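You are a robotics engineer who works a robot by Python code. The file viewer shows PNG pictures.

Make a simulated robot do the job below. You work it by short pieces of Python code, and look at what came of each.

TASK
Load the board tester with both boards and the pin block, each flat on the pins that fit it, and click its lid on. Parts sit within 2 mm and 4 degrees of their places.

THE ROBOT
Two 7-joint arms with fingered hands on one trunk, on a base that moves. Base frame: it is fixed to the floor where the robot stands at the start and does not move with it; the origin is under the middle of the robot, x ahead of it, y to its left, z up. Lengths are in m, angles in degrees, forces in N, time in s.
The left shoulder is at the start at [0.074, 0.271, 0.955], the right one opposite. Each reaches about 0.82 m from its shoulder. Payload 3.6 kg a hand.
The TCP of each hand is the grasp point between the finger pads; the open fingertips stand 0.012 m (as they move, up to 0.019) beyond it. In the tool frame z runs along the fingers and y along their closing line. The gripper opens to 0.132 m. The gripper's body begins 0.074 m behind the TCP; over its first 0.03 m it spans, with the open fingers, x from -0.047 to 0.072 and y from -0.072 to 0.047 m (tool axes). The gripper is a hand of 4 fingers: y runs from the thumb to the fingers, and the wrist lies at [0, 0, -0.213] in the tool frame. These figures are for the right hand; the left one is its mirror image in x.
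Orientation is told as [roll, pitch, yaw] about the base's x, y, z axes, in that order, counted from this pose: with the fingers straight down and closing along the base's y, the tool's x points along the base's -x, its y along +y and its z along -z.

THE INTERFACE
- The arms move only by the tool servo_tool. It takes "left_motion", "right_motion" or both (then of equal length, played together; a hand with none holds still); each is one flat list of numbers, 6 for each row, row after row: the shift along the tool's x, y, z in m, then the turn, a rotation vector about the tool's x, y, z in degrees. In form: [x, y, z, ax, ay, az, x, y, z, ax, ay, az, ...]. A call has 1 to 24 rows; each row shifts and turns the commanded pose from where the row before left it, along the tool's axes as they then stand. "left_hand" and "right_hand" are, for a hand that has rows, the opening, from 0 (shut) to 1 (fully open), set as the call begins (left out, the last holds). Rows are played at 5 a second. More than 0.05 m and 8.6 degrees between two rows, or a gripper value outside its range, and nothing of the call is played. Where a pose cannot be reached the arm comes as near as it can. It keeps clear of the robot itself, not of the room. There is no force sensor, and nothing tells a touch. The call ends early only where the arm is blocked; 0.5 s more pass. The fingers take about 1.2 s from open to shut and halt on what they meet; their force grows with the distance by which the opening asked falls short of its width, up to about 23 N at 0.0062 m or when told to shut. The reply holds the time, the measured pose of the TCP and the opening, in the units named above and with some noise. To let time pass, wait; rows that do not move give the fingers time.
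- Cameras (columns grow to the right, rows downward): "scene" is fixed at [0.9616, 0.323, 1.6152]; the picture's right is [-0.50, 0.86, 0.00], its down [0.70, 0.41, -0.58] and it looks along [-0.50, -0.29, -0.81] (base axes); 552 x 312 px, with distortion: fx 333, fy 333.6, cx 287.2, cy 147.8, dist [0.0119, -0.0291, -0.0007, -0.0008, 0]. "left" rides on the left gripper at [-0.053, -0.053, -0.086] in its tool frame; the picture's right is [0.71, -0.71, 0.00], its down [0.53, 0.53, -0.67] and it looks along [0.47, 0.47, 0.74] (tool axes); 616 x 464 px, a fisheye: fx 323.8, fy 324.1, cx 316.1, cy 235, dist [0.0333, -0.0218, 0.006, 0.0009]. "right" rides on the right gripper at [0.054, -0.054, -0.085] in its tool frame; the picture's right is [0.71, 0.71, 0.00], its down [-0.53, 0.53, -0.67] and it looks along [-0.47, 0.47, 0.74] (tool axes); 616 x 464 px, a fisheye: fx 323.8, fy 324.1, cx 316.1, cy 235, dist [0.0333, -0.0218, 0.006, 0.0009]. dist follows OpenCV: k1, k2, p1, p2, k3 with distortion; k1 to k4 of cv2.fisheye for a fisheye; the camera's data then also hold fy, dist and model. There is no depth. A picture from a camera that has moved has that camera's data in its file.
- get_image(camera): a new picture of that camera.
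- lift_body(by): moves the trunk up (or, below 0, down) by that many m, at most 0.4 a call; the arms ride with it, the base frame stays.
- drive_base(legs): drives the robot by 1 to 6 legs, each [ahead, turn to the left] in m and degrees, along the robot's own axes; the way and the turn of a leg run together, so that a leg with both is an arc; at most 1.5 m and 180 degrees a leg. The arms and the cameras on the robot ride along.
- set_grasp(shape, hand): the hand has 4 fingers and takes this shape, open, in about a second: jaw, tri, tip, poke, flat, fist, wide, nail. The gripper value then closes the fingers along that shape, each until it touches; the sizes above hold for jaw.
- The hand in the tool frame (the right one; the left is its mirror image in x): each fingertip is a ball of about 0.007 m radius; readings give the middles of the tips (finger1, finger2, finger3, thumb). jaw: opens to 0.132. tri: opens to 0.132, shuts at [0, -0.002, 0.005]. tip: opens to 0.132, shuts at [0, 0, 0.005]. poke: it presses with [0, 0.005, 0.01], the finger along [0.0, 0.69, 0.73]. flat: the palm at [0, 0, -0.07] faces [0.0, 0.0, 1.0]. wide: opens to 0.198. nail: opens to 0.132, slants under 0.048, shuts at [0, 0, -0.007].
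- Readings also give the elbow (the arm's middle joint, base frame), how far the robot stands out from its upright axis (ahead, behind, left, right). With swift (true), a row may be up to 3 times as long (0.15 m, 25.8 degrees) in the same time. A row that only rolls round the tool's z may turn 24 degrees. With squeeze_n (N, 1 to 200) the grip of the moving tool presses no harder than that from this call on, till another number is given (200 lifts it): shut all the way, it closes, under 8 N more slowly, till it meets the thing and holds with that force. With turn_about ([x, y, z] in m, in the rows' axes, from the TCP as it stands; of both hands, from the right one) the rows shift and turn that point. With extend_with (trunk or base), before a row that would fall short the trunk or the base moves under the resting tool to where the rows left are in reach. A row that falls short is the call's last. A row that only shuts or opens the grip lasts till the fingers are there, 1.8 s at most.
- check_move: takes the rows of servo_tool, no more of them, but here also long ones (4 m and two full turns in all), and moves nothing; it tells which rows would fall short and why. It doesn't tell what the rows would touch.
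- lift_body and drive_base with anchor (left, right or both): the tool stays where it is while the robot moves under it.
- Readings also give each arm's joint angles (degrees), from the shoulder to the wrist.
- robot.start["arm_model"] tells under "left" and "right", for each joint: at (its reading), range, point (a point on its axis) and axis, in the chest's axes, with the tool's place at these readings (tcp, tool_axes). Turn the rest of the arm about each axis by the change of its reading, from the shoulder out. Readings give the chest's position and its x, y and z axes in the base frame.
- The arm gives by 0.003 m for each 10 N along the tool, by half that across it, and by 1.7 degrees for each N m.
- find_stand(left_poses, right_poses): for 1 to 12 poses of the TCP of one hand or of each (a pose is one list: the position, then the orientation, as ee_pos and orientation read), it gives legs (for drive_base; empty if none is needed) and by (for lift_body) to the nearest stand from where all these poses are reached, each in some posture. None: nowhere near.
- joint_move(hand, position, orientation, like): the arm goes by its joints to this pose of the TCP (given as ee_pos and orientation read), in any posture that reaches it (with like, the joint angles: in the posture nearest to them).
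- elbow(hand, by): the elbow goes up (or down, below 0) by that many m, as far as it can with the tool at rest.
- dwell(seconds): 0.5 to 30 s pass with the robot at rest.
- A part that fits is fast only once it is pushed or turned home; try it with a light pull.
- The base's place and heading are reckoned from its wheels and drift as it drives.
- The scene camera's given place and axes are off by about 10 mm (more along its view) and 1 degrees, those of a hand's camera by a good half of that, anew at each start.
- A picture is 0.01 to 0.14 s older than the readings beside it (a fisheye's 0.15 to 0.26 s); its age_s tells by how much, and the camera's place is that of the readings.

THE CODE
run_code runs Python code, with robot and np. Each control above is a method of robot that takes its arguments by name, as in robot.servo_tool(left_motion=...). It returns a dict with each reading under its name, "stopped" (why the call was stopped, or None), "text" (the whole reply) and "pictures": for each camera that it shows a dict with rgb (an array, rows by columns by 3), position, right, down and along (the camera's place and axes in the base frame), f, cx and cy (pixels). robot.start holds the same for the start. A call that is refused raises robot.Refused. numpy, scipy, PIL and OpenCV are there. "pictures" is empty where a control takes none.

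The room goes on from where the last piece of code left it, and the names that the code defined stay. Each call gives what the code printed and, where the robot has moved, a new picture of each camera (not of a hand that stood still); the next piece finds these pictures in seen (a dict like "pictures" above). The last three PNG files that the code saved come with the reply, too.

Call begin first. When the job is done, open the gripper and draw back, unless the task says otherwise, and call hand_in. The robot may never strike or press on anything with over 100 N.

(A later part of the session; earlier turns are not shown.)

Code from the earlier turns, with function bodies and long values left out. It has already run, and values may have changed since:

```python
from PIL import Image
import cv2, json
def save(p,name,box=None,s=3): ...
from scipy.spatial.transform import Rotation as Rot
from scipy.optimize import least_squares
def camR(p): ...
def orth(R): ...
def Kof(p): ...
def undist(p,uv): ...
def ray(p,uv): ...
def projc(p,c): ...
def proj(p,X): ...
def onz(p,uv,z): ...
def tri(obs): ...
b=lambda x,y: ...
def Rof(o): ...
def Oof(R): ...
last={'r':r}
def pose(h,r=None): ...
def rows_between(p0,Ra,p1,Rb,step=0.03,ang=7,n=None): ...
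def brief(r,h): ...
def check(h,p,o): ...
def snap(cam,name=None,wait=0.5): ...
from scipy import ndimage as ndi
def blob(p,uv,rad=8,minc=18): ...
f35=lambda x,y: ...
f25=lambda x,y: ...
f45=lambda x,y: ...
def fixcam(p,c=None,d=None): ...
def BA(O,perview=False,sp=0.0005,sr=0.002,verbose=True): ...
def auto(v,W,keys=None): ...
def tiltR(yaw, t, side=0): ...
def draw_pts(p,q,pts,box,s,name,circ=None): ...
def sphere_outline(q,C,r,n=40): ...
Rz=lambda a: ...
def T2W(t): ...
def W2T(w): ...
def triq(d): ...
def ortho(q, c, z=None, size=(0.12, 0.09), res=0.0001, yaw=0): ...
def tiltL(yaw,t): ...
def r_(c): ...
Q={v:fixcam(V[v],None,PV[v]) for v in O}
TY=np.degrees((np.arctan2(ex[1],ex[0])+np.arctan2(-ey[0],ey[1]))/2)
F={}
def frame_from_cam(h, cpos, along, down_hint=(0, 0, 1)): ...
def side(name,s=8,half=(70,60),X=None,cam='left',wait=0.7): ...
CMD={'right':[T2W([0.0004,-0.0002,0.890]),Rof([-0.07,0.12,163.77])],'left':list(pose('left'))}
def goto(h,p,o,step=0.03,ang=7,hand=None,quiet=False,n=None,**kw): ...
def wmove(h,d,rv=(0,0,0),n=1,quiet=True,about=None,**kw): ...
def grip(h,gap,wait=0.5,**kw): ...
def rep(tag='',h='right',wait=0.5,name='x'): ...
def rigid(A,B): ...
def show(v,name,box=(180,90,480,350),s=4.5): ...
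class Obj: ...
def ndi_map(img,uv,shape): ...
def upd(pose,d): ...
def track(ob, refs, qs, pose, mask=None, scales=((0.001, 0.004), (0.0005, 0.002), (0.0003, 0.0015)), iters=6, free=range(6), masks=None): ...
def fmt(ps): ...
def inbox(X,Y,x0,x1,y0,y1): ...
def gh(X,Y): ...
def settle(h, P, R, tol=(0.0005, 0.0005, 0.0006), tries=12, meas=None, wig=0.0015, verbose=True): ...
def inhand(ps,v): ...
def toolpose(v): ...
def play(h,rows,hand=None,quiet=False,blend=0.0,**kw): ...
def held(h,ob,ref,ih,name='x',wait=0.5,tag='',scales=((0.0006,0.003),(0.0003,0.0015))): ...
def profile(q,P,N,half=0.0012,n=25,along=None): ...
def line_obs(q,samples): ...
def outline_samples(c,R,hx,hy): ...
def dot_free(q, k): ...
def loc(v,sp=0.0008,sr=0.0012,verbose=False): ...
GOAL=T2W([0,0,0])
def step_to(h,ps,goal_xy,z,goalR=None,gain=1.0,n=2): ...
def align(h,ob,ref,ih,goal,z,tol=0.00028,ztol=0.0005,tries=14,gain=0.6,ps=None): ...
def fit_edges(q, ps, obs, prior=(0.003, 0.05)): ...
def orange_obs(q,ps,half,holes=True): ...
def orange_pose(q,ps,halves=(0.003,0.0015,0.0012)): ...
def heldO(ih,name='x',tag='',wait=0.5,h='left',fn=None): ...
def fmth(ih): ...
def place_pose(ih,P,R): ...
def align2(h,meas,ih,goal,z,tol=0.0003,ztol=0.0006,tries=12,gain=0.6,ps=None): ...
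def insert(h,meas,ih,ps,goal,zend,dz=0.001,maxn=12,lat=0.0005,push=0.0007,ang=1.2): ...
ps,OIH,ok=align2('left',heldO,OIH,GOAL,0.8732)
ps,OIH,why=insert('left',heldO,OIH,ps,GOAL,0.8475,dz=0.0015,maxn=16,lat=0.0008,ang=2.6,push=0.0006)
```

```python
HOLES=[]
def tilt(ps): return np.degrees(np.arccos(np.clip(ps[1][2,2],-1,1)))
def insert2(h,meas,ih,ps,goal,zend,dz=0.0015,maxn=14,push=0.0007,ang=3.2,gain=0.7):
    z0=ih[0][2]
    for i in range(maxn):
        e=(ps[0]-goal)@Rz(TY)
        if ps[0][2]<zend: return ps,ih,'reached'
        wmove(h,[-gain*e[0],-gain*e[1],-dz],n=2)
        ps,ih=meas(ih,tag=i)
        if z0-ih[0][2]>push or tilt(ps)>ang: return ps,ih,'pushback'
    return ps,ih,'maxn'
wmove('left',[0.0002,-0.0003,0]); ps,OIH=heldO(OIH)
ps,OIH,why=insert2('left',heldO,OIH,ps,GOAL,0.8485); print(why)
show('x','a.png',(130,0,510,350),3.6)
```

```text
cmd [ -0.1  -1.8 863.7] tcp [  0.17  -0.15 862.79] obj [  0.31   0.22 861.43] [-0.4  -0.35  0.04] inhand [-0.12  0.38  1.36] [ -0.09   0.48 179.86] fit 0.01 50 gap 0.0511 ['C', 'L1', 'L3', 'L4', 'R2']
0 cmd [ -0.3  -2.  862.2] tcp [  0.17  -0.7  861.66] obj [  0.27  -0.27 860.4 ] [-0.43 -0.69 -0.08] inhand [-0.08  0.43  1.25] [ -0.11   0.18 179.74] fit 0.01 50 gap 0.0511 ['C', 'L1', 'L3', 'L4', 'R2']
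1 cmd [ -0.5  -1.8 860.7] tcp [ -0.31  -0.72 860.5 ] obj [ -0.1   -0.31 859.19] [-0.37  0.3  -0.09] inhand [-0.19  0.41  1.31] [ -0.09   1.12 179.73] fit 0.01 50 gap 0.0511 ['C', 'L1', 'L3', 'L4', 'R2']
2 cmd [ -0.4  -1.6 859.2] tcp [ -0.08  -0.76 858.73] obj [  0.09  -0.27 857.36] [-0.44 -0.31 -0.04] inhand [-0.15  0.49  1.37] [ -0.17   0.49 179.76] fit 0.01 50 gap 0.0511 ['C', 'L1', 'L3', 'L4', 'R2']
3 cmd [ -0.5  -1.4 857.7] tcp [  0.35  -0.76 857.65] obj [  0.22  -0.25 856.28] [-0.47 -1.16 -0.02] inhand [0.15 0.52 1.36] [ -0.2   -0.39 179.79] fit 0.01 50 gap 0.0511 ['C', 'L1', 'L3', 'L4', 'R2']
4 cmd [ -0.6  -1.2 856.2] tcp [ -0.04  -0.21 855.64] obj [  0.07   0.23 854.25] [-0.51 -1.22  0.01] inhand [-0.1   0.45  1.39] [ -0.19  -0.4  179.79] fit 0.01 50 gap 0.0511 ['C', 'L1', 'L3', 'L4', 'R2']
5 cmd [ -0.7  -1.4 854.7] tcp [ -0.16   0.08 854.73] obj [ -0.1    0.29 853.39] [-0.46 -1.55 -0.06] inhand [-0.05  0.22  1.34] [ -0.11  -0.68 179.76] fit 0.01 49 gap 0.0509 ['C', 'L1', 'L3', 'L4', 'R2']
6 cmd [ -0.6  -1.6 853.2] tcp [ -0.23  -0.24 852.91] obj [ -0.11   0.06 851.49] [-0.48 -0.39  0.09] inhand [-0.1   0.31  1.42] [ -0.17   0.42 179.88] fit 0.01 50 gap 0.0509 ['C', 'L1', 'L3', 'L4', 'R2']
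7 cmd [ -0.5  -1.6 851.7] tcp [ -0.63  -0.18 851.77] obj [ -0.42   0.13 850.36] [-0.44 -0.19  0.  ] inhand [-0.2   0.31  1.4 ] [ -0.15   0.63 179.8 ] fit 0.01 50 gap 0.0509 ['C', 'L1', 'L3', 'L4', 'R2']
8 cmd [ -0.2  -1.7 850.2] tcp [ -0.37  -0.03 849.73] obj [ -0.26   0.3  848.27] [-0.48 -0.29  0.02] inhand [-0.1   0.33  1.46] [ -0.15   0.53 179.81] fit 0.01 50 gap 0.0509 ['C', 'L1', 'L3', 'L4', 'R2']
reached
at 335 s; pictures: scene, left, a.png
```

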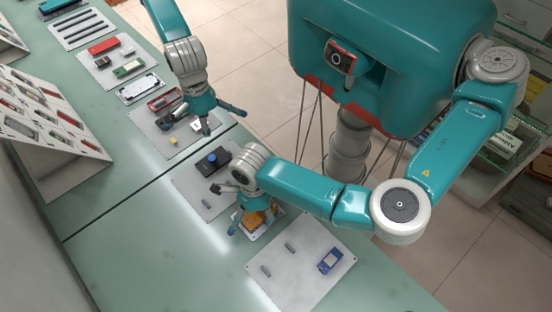

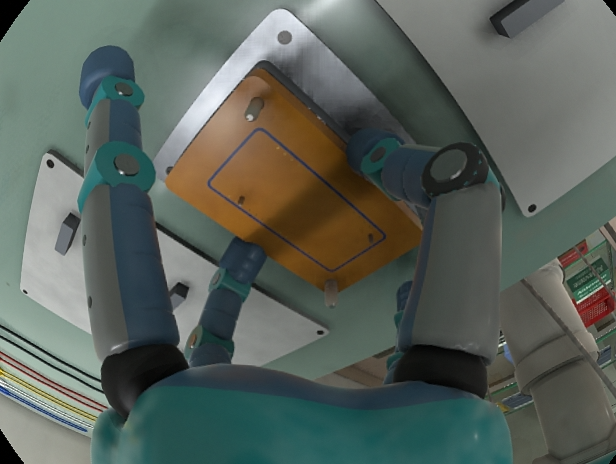

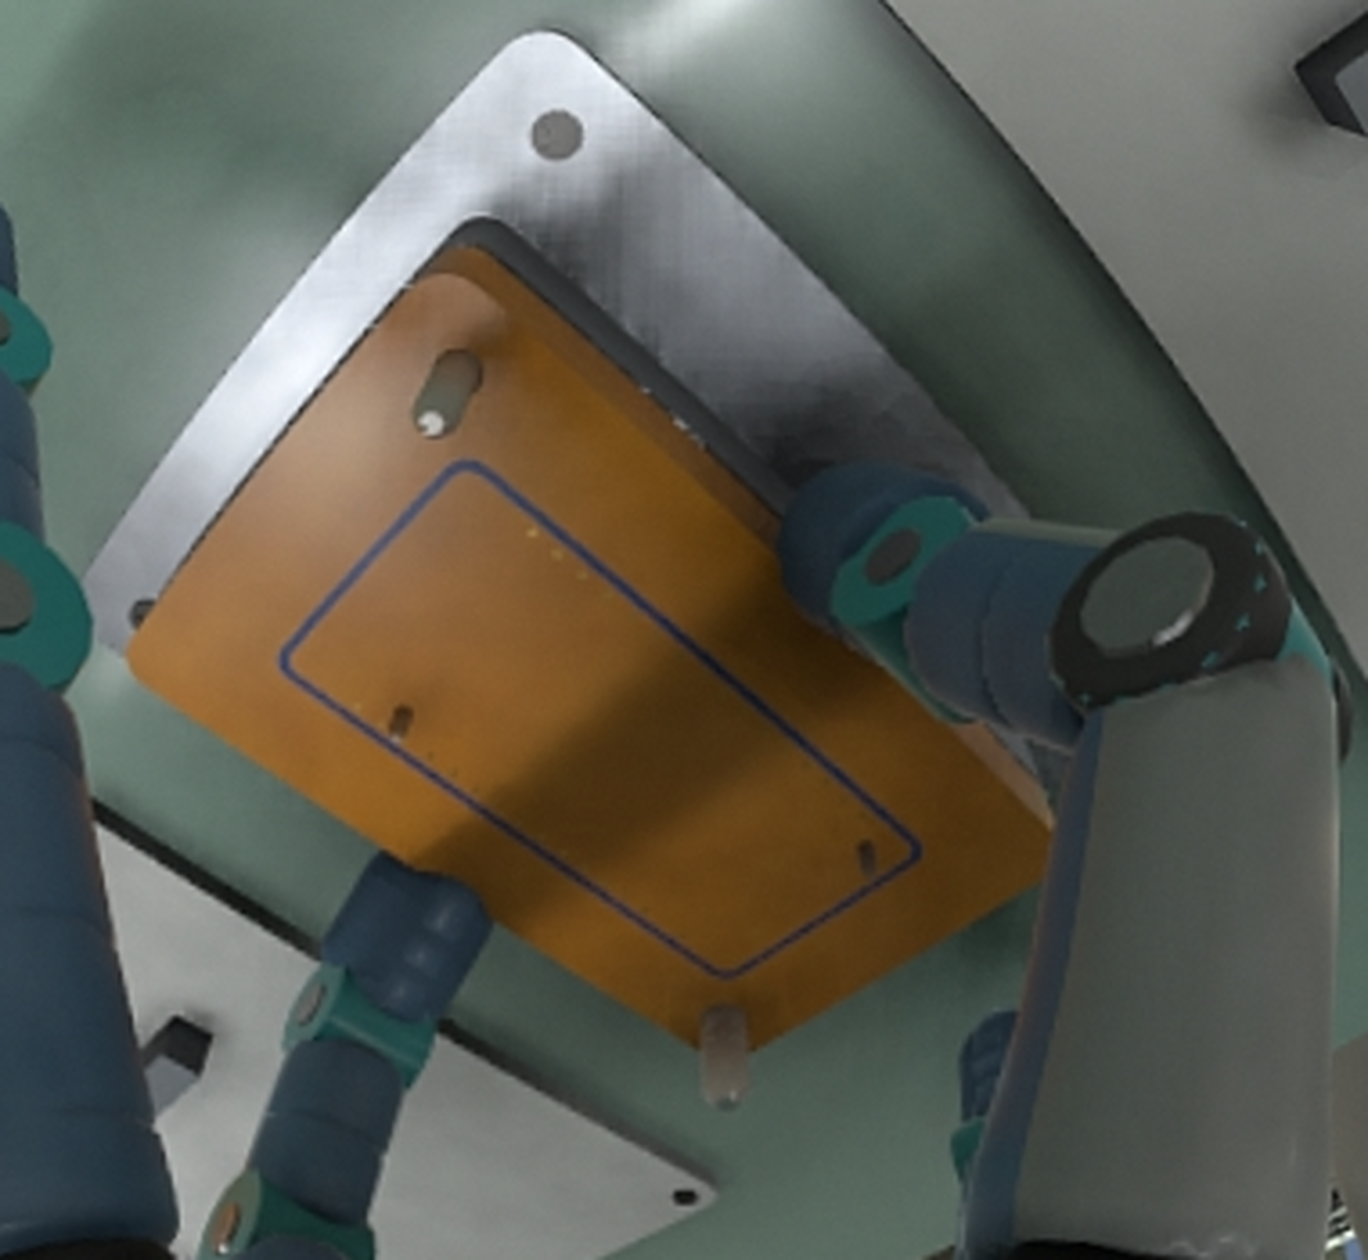

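```python
for i in range(3):
    wmove('left',[0,-0.0001,-0.001]); ps,OIH=heldO(OIH)
    if OIH[0][2]<0.0009: break
grip('left',0.068)
ps,OIH=heldO(OIH)
wmove('left',[0,0,0.03],n=5)
snap('left','ob1'); loc('ob1'); ps,e,n=orange_pose(Q['ob1'],ps); print(fmt(ps),e,n); OPS=ps
show('ob1','a.png',(130,0,510,350),3.6)
```

```text
cmd [ -0.2  -1.8 849.2] tcp [ -0.51  -0.4  848.9 ] obj [ -0.23  -0.31 847.74] [ 0.16 -0.11 -0.03] inhand [-0.27  0.09  1.17] [  0.42   0.74 179.76] fit 0.01 50 gap 0.0509 ['C', 'L1', 'L3', 'L4', 'R2']
 cmd [ -0.2  -1.9 848.2] tcp [ -0.38  -0.55 848.64] obj [ -0.22  -0.32 847.79] [ 0.1  -0.15 -0.06] inhand [-0.15  0.23  0.85] [  0.35   0.68 179.75] fit 0.01 50 gap 0.0509 ['C', 'L1', 'L3', 'L4', 'R2']
gap 0.0677 [[-0.0961, 0.0005, -0.0102], [0.0005, 0.0402, 0.0048], [0.0965, 0.0002, -0.0095], [0.0001, -0.0398, 0.0049]]
 cmd [ -0.2  -1.9 848.2] tcp [ -0.15  -1.34 847.67] obj [ -0.21  -0.42 847.74] [ 0.11 -0.11 -0.02] inhand [ 0.05  0.92 -0.07] [  0.41   0.67 179.74] fit 0.01 50 gap 0.0677 ['A', 'C', 'L1', 'L4', 'R2']
[ -0.33  -0.37 847.87] [ 0.11 -0.27 -0.01] 0.012067159047300657 38
at 341 s; pictures: scene, left, a.png
```

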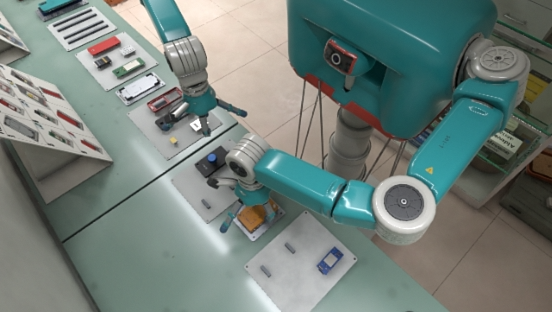

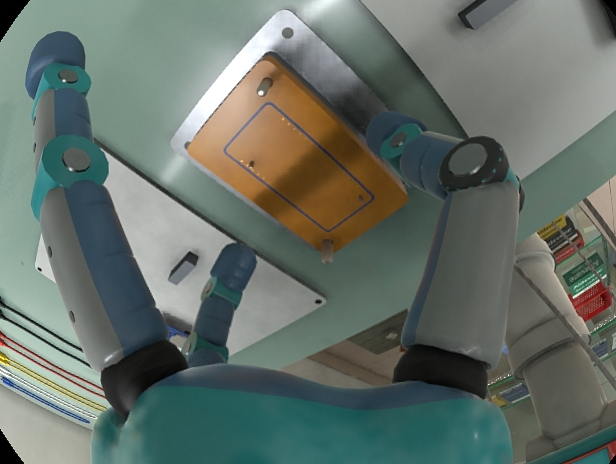

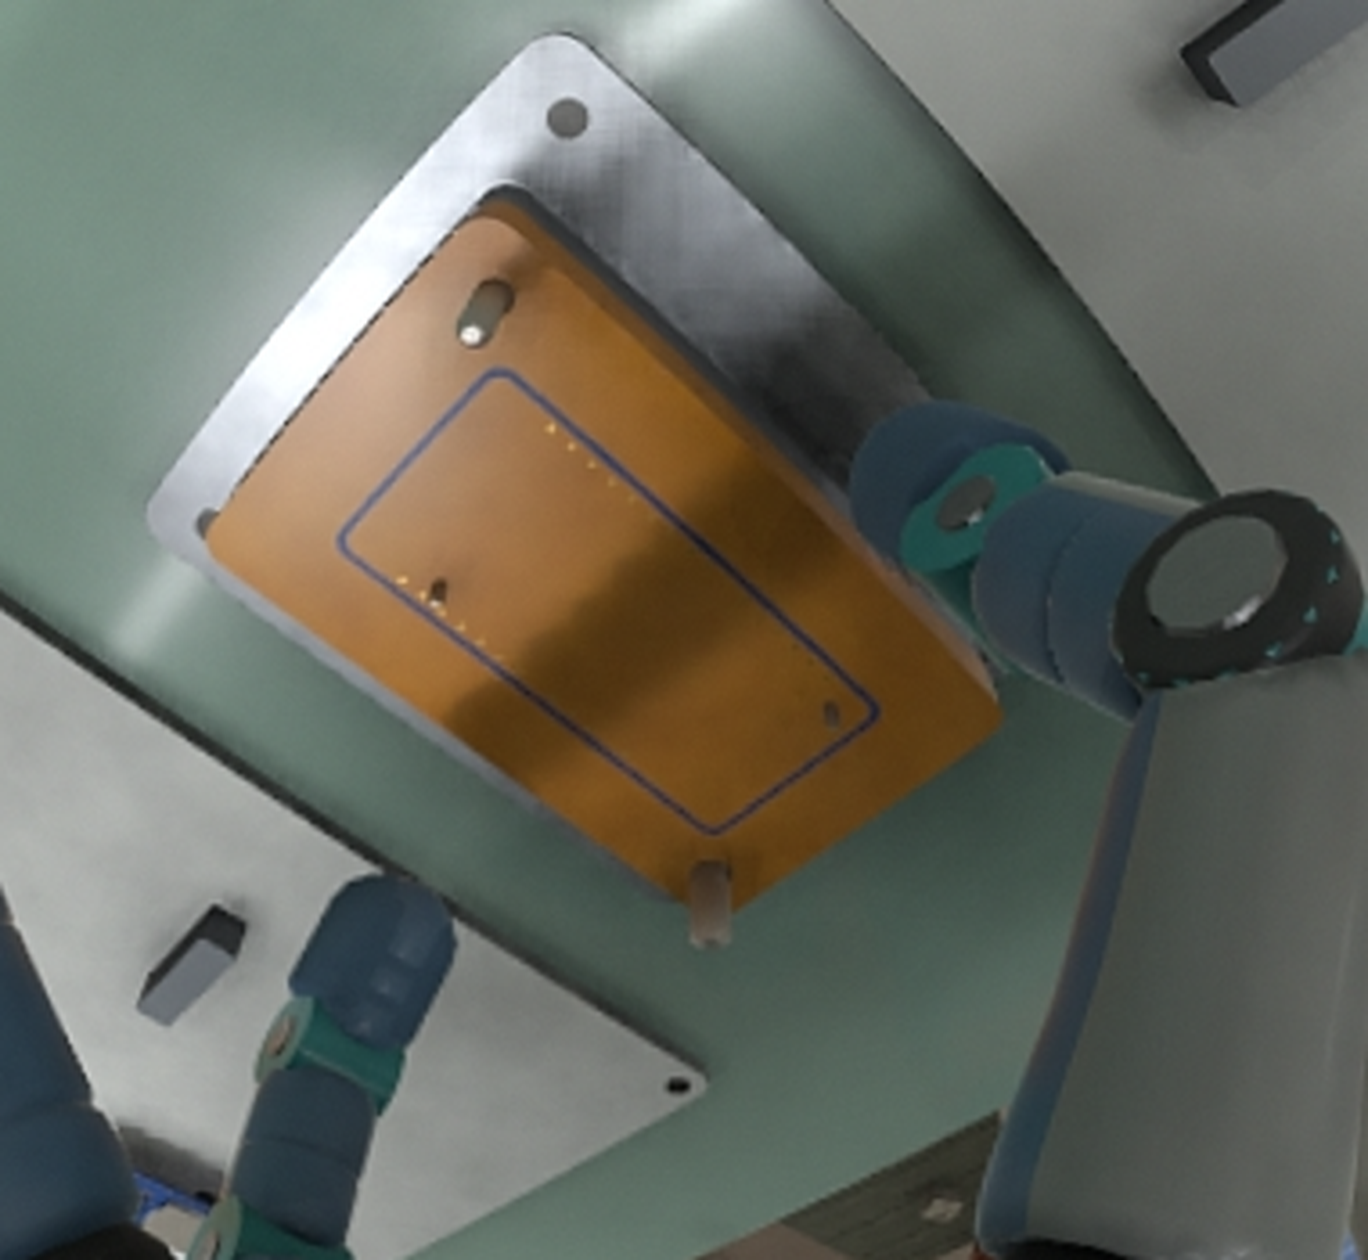

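```python
Bm={'bN':[-0.028,-0.011,0],'bF':[0.020,0.011,0],'b NR':[-0.0324,-0.0145,0],'b NL':[-0.0324,0.0145,0],'b FR':[0.0324,-0.0145,0],'b FL':[0.0324,0.0145,0]}
BP,BR=rigid(list(Bm.values()),[F[k] for k in Bm]); print(fmt((BP,BR)))
for k in list(Bm)+['b shield']: print(k,(BR.T@(F[k]-BP)*1000).round(2))
byaw=Rot.from_matrix(BR).as_euler('xyz',degrees=True)[2]; Rb_=Rof([0,0,byaw])
goto('left',T2W([0,0,0.905]),Rb_,quiet=True)
goto('left',[BP[0],BP[1],0.905],Rb_)
r=robot.set_grasp(shape='nail',hand='left'); last['r']=r
grip('left',0.041)
goto('left',[BP[0],BP[1],0.846],Rb_,step=0.012)
snap('left','ba',0.7); loc('ba',verbose=True); print(fmt(toolpose('ba')),W2T(CMD['left'][0]))
show('ba','a.png',(150,70,470,330),4.2)
ims=[ortho(Q[v],BP,None,(0.076,0.038),0.0001,BR) for v in ('b0','b1','b2','ba')]
Image.fromarray(np.hstack(ims)).save('b.png')
```

```text
[-46.1  207.68 835.68] [1.92 0.86 1.65]
bN [-28.05 -10.93   0.36]
bF [19.89 11.01  0.  ]
b NR [-32.45 -14.68  -0.13]
b NL [-32.26  14.7   -0.2 ]
b FR [ 32.7  -14.79  -0.18]
b FL [32.16 14.69  0.16]
b shield [ 11.78 -10.57   2.86]
left t 343.8 pos [0.6926, 0.3093, 0.904] ori [0.4, -0.1, -14.7] gap 0.0677 q [67.6, 60.7, -72.3, 115.7, -98.8, 82.3, -20.7] stop None
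gap 0.0398 [[-0.096, 0.0005, -0.0088], [-0.0003, 0.0269, -0.0073], [0.0946, -0.0001, -0.0072], [0.0001, -0.0268, -0.0075]]
left t 349.4 pos [0.6932, 0.3105, 0.8466] ori [0.3, -0.1, -14.8] gap 0.04 q [62.4, 57.2, -75.7, 111.6, -105.7, 77.7, -21.5] stop None
ba ['L1', 'L2'] lines 0 d [ 0.47  0.89 -0.41] [ 0.08 -0.03  0.05] res [-0.5 -0.5  0.4  0.8]
[-46.68 208.81 845.38] [ 179.63    0.04 -178.29] [-0.0461  0.2077  0.846 ]
at 350 s; pictures: scene, left, a.png, b.png
```

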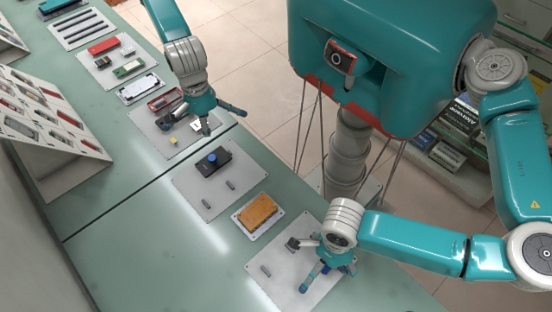

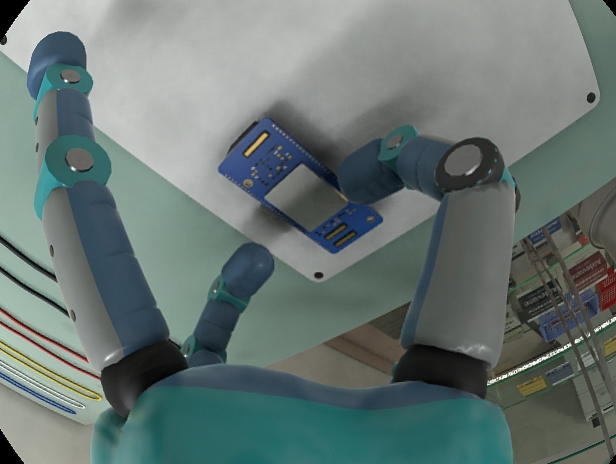

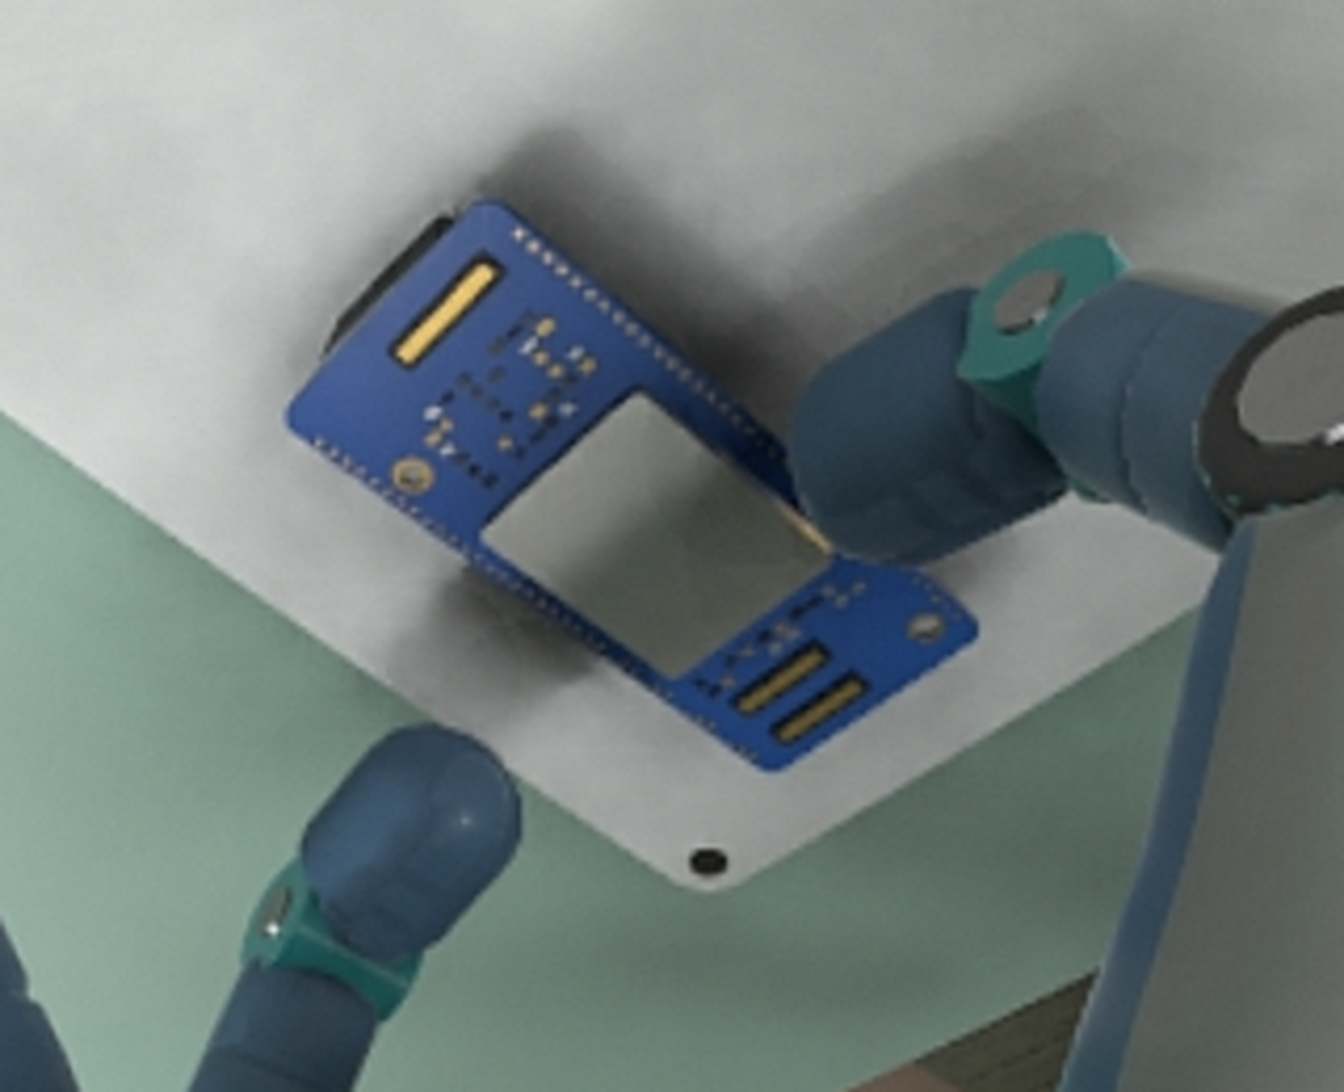

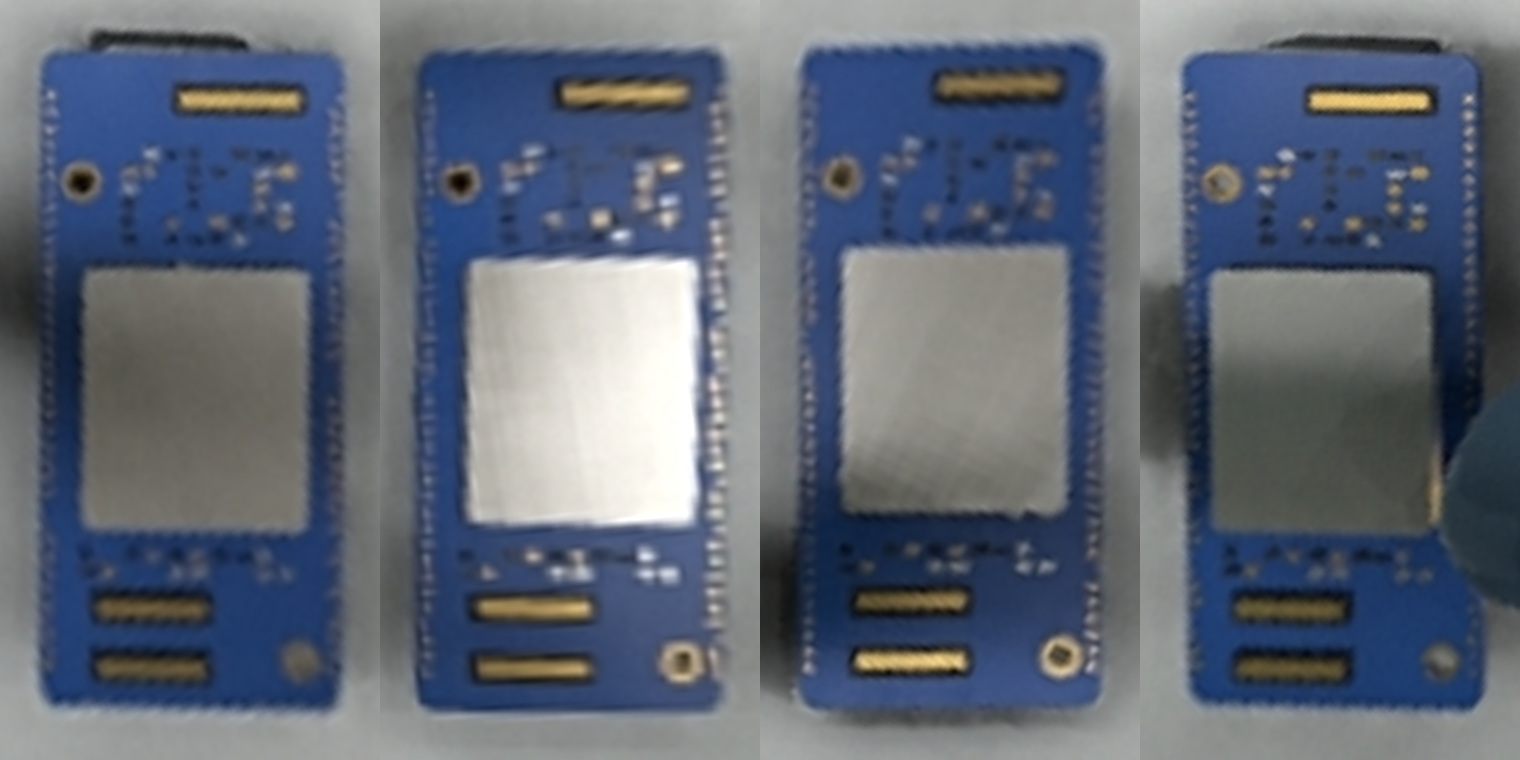

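```python
def ring_center(q,P,R,r=0.0035):
    im=ortho(q,P,None,(2*r,2*r),0.00005,R).astype(float)
    g=(im[...,2]-im[...,0])/(im[...,2]+im[...,0]+10); n=g.shape[0]
    yy,xx=np.mgrid[:n,:n]; rr=np.hypot(xx-n/2+.5,yy-n/2+.5)*0.00005
    bg=np.median(g[(rr>0.0027)&(rr<0.0033)]); m=ndi.binary_fill_holes(g<bg*0.45)
    m=ndi.binary_opening(m,np.hypot(*np.mgrid[-22:23,-22:23])<=22); lab,k=ndi.label(m); m=lab==lab[n//2,n//2]
    cy,cx=ndi.center_of_mass(m)
    X=P+R@np.array([(n/2-.5-cy)*0.00005,(n/2-.5-cx)*0.00005,0]); return proj(q,X)[0],np.sqrt(m.sum()/np.pi)*0.05
BR=Rz(byaw); BP=np.array([BP[0],BP[1],0.836]); HB=np.array([[-0.028,-0.011,0],[0.020,0.011,0]])
obsB={}
for j,hb in enumerate(HB):
    d={}
    for v in ('b0','b1','b2','ba'):
        uv,rad=ring_center(Q[v],BP+BR@hb,BR); d[v]=uv; print(j,v,(BR.T@(onz(Q[v],uv,0.836)[0]-BP)*1000).round(2),round(rad,2))
    obsB[j]=d; X,e=triq(d); print(W2T(X),e)
def r_(d):
    ps=upd((BP,BR),np.r_[d[:3],0,0,d[3]]); return np.r_[(proj(Q['ba'],ps[0]+HB@ps[1].T)-np.array([obsB[0]['ba'],obsB[1]['ba']])).ravel()/0.2,d[2]/0.0003]
s=least_squares(r_,np.zeros(4),x_scale=1e-3); BPa=upd((BP,BR),np.r_[s.x[:3],0,0,s.x[3]]); print(fmt(BPa),s.fun)
ims=[ortho(Q[v],BP,None,(0.076,0.038),0.0001,BR) for v in ('b0','b1','b2')]+[ortho(Q['ba'],BPa[0],None,(0.076,0.038),0.0001,BPa[1])]
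Image.fromarray(np.hstack(ims)).save('b.png')
```

```text
0 b0 [-27.99 -11.09   0.  ] 2.07
0 b1 [-28.17 -11.44   0.  ] 2.65
0 b2 [-27.67 -11.49   0.  ] 2.59
0 ba [-27.96 -11.29   0.  ] 1.91
[-0.0737  0.1956  0.8362] [0.0002, 0.0002, 0.0002, 0.0001]
1 b0 [19.89 10.92  0.  ] 2.13
1 b1 [19.78 11.04  0.  ] 2.09
1 b2 [20.13 10.94  0.  ] 2.2
1 ba [19.76 10.73  0.  ] 2.2
[-0.0265  0.2192  0.836 ] [0.0, 0.0001, 0.0002, 0.0002]
[-46.36 207.56 835.71] [0.   0.   1.78] [ 0.504   0.3132 -0.4713 -0.1332 -0.9551]
at 350 s; pictures: b.png
```

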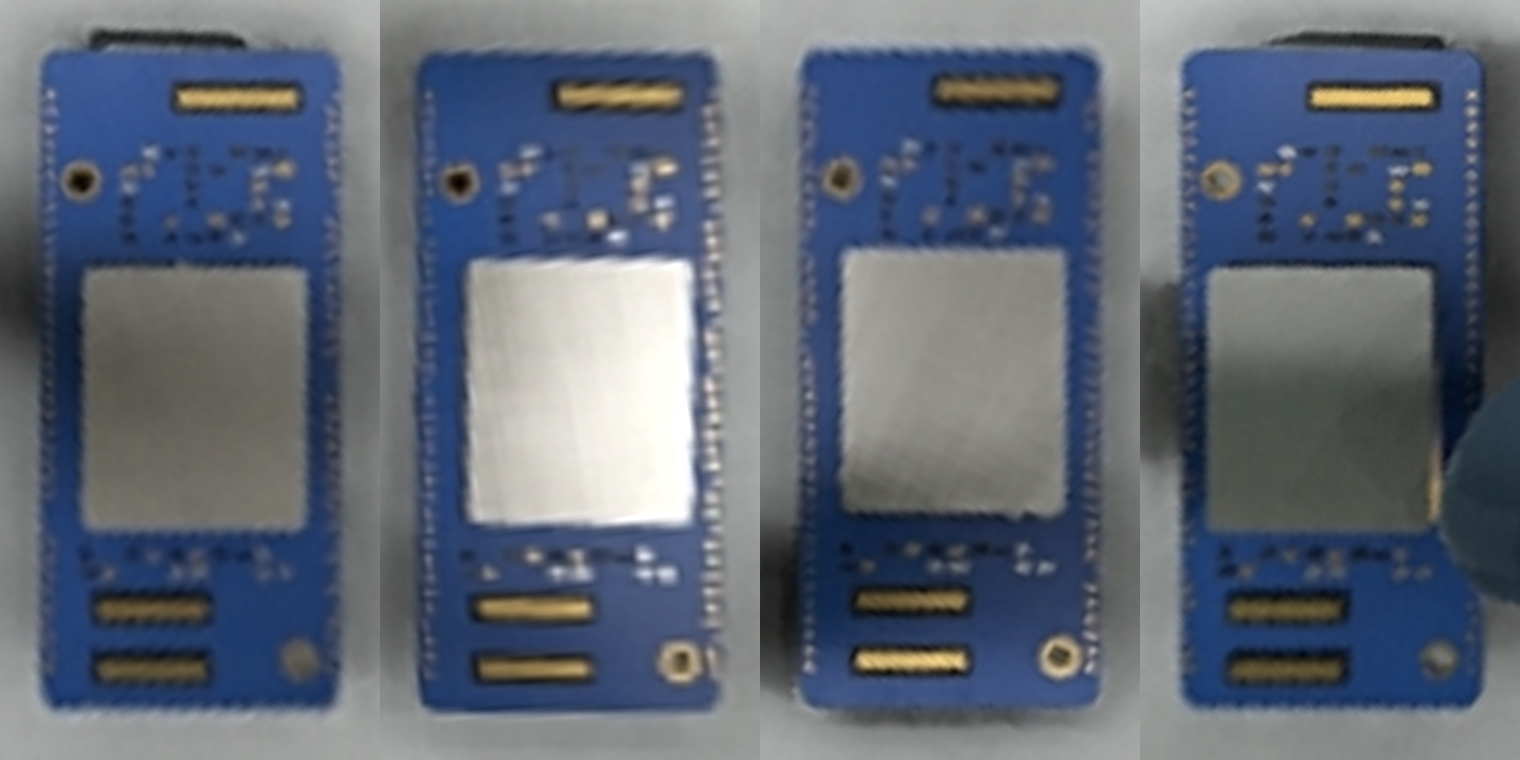

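```python
c_=Q['ba']['position']; BPa=(c_+(BPa[0]-c_)*(c_[2]-0.83585)/(c_[2]-BPa[0][2]),BPa[1])
def bh(X,Y): return 0.0022*inbox(X,Y,-14,12,-11,10)+0.0008*(inbox(X,Y,27,30,-11,2)+inbox(X,Y,-30,-21,-2,10))
BO=Obj((0.068,0.032),hfun=lambda X,Y:cv2.dilate(bh(X,Y),np.ones((5,5))),mfun=lambda X,Y:~inbox(X,Y,-24,10,-20,-4)&~inbox(X,Y,-9,9,11,20))
BREF=(Q['ba'],BPa); BIH=inhand(BPa,'ba')
def heldB(ih,name='x',tag='',wait=0.5): return held('left',BO,BREF,ih,name=name,tag=tag,wait=wait)
def rel_to(h,ih,want,n=None):
    d=ih[0]-np.array(want); n=n or max(1,int(np.linalg.norm(d)/0.003))
    play(h,[list(d/n)+[0,0,0]]*n,quiet=True); return (np.array(want),ih[1])
want=[0,0,-0.0050]
BIH=rel_to('left',BIH,[0,0,-0.004])
for i in range(8):
    ps,BIH=heldB(BIH)
    e=BIH[0]-want
    if (np.abs(e)<[0.001,0.0007,0.00045]).all(): break
    play('left',[list(e*0.7)+[0,0,0]],quiet=True)
show('x','a.png',(150,70,470,330),4.2)
```

```text
cmd [-45.7 206.3 832.5] tcp [-43.9  206.63 833.02] obj [-45.27 206.51 836.74] [0.12 0.18 1.75] inhand [ 1.38 -0.06 -3.73] [  -0.26    0.11 -179.92] fit 0.16 gap 0.04 1
 cmd [-46.7 206.2 831.6] tcp [-46.67 207.91 831.15] obj [-46.76 207.78 835.55] [ 0.15 -0.07  1.77] inhand [ 0.08 -0.11 -4.41] [  -0.2     0.05 -179.92] fit 0.15 gap 0.04 1
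 cmd [-46.7 206.1 831.2] tcp [-46.61 208.05 831.17] obj [-46.75 207.77 835.59] [ 0.06 -0.09  1.76] inhand [ 0.14 -0.25 -4.42] [  -0.29    0.04 -179.93] fit 0.16 gap 0.04 1
 cmd [-46.8 206.  830.8] tcp [-46.01 206.83 830.95] obj [-45.71 206.96 836.47] [0.09 0.03 1.84] inhand [-0.32  0.16 -5.52] [  -0.28    0.12 -179.93] fit 0.15 gap 0.04 1
 cmd [-46.6 206.1 831.1] tcp [-46.   206.7  831.02] obj [-45.72 206.93 836.5 ] [0.15 0.01 1.84] inhand [-0.3   0.25 -5.48] [  -0.22    0.11 -179.91] fit 0.15 gap 0.04 1
 cmd [-46.4 206.3 831.5] tcp [-45.95 206.75 831.04] obj [-45.68 206.93 836.51] [ 0.13 -0.    1.83] inhand [-0.29  0.21 -5.47] [  -0.24    0.1  -179.92] fit 0.15 gap 0.04 1
 cmd [-46.2 206.4 831.8] tcp [-45.51 207.02 831.8 ] obj [-46.03 207.13 836.09] [0.24 0.16 1.75] inhand [ 0.53  0.15 -4.29] [  -0.14    0.1  -179.91] fit 0.15 gap 0.04 1
 cmd [-46.6 206.5 831.3] tcp [-46.72 207.51 830.41] obj [-46.52 207.6  835.64] [0.06 0.12 1.71] inhand [-0.21  0.11 -5.23] [  -0.29    0.08 -179.96] fit 0.16 gap 0.04 1
at 358 s; pictures: scene, left, a.png
```

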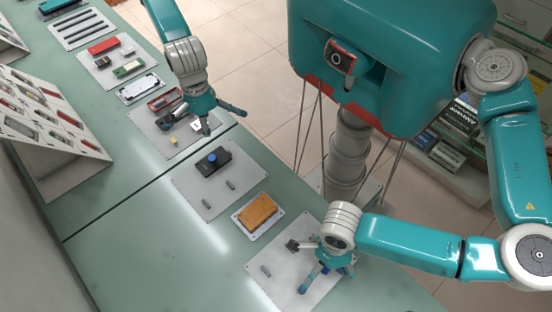

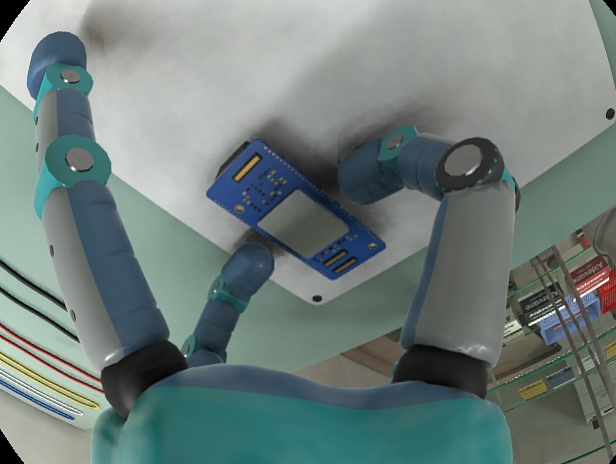

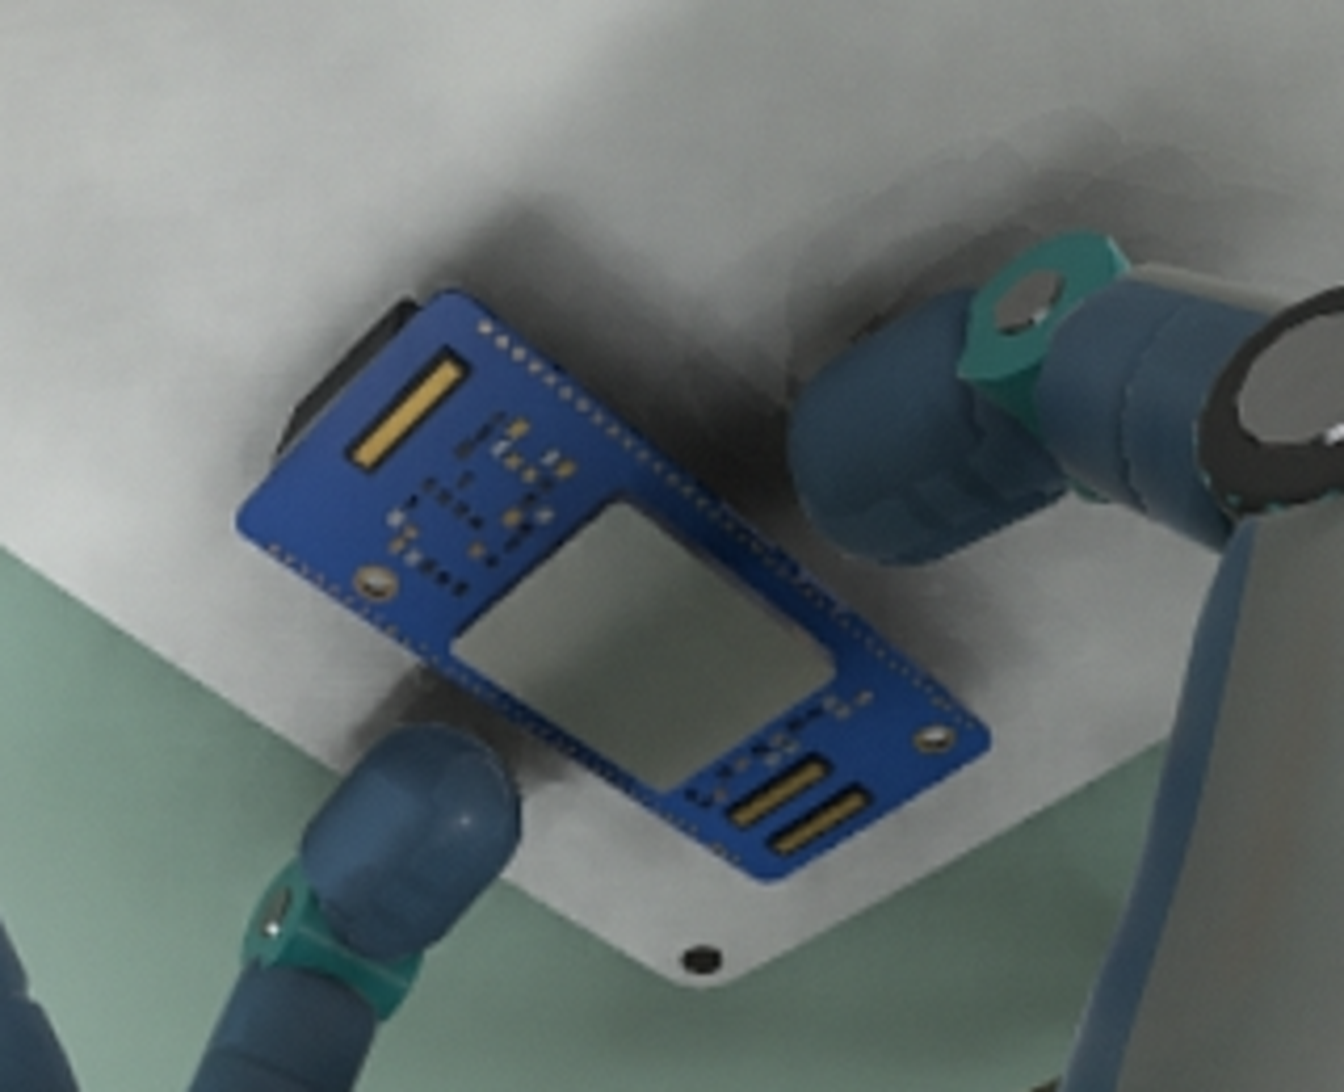

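```python
grip('left',0,squeeze_n=4,wait=1.0)
ps,BIH=heldB(BIH)
wmove('left',[0,0,0.005],n=3)
ps,BIH=heldB(BIH)
ps,BIH=heldB(BIH,wait=1.5)
print(last['r']['left_fingertips'])
show('x','a.png',(150,70,470,330),4.2)
```

```text
gap 0.0251 [[-0.0843, 0.0001, 0.0002], [0.0008, 0.0186, -0.0077], [0.086, 0.0002, -0.0011], [0.0002, -0.019, -0.0085]]
 cmd [-46.6 206.5 831.3] tcp [-46.68 207.44 830.94] obj [-46.57 205.86 835.62] [0.17 0.15 1.73] inhand [-0.07 -1.55 -4.69] [  -0.19    0.12 -179.93] fit 0.15 gap 0.0253 1
 cmd [-46.6 206.5 836.3] tcp [-46.53 207.98 836.81] obj [-46.43 206.39 841.31] [-0.2   0.02  1.87] inhand [-0.06 -1.57 -4.51] [  -0.52    0.12 -179.91] fit 0.15 gap 0.025 2
 cmd [-46.6 206.5 836.3] tcp [-46.61 208.04 836.6 ] obj [-46.5  206.45 841.11] [-0.17  0.03  1.87] inhand [-0.06 -1.57 -4.51] [  -0.5     0.12 -179.92] fit 0.15 gap 0.025 2
[[-0.0828, -0.0001, 0.0007], [0.0001, 0.0179, -0.0071], [0.0875, -0.0003, -0.0021], [0.0002, -0.019, -0.0085]]
at 364 s; pictures: scene, left, a.png
```

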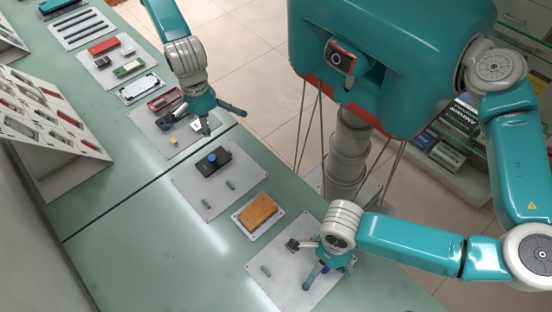

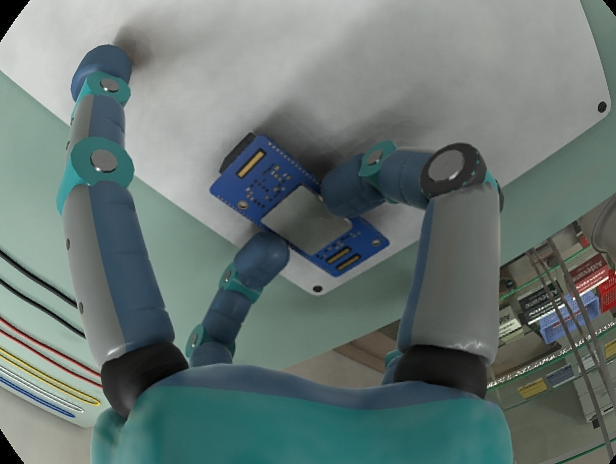

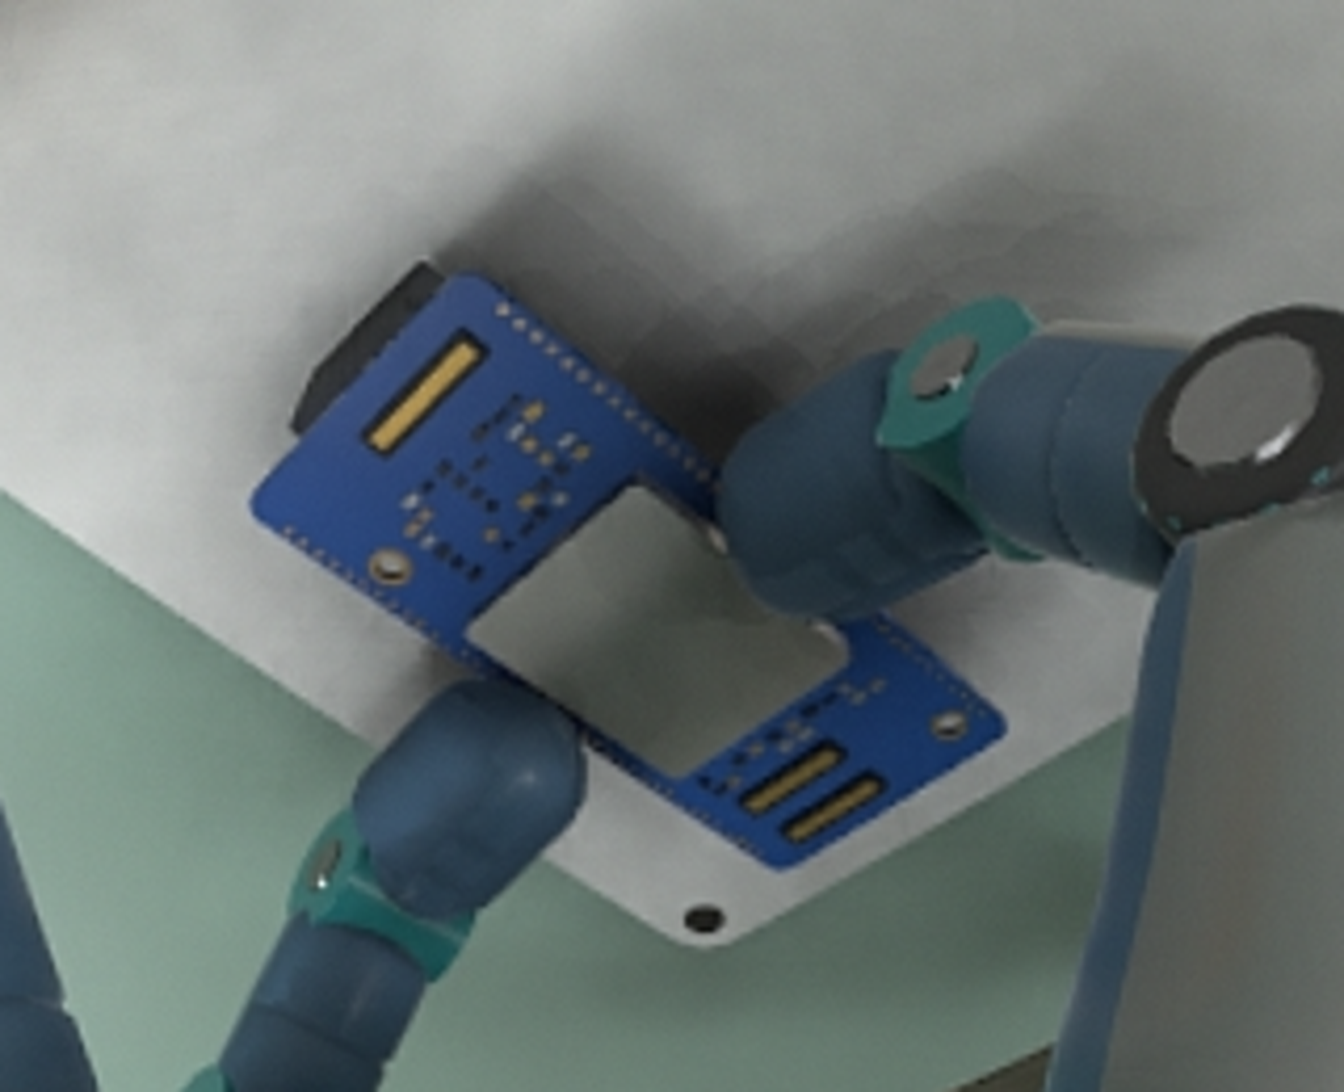

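```python
GOALB=T2W([-0.00022,-0.00038,0]); TOPZ=0.8478
wmove('left',[0,0,0.045],n=4)
pp,R=place_pose(BIH,GOALB+[0,0,0.885],Rz(TY))
goto('left',pp,R,step=0.02)
ps,BIH=heldB(BIH)
pp,R=place_pose(BIH,GOALB+[0,0,0.859],Rz(TY))
goto('left',pp,R,step=0.007)
ps,BIH=heldB(BIH); loc('x',verbose=True)
def check_block(v):
    q=Q[v]; out=[]
    for P,N,uv in orange_obs(q,(GOALB+[0,0,0.84775],Rz(TY)),0.001,holes=False):
        X=(onz(q,uv,0.84775)[0]-GOALB)@Rz(TY); out.append((tuple((P[:2]*1000).round().astype(int).tolist()),round(float((X-P)@N*1000),2)))
    return out
print(check_block('x'))
show('x','a.png',(150,40,470,330),4.2)
```

```text
left t 367.7 pos [0.6797, 0.0979, 0.8797] ori [0.6, -0.2, -16.5] gap 0.0 q [76.5, 22.3, -75.2, 84.6, -102.3, 85.5, -15.0] stop None
 cmd [ -0.3   1.2 880.5] tcp [  0.52   1.34 879.4 ] obj [  2.18  -1.54 885.98] [ 4.46 -3.31 -2.16] inhand [-1.7 -2.8 -6.6] [  3.81  -3.11 178.16] fit 0.69 gap 0.0 3
left t 369.4 pos [0.6767, 0.0998, 0.8507] ori [-3.3, 3.4, -14.6] gap 0.0 q [72.4, 22.7, -74.6, 82.2, -101.4, 81.5, -17.0] stop None
 cmd [ -2.4   1.9 852.3] tcp [ -2.61   1.54 851.76] obj [ -0.71  -0.35 857.67] [ 1.74 -1.88 -1.59] inhand [-1.49 -2.3  -5.88] [  5.26  -4.93 176.26] fit 0.72 gap 0.0 5
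x ['C', 'L1', 'L3', 'L4', 'R2'] lines 0 d [-0.72 -0.73 -0.44] [-0.01  0.02  0.01] res [-0.2 -0.2  1.  -0.1 -0.  -0.4  0.1  0.3 -0.4  0.6]
[((-30, 16), 0.02), ((-26, 16), 0.05), ((-22, 16), 0.02), ((2, -16), 0.04), ((6, 16), 0.05), ((6, -16), 0.03), ((10, 16), 0.05), ((10, -16), 0.05), ((14, 16), 0.06), ((14, -16), 0.04), ((18, 16), 0.08), ((18, -16), 0.04), ((22, 16), 0.06), ((22, -16), 0.05), ((26, 16), 0.07), ((26, -16), 0.05), ((30, 16), 0.06), ((30, -16), 0.04), ((34, -12), -0.07), ((34, -9), -0.08), ((34, -6), -0.08), ((-34, -6), 0.02), ((34, -3), -0.06), ((34, 0), -0.06), ((34, 3), -0.09), ((34, 6), -0.06), ((34, 9), -0.05), ((34, 12), -0.09)]
at 370 s; pictures: scene, left, a.png
```

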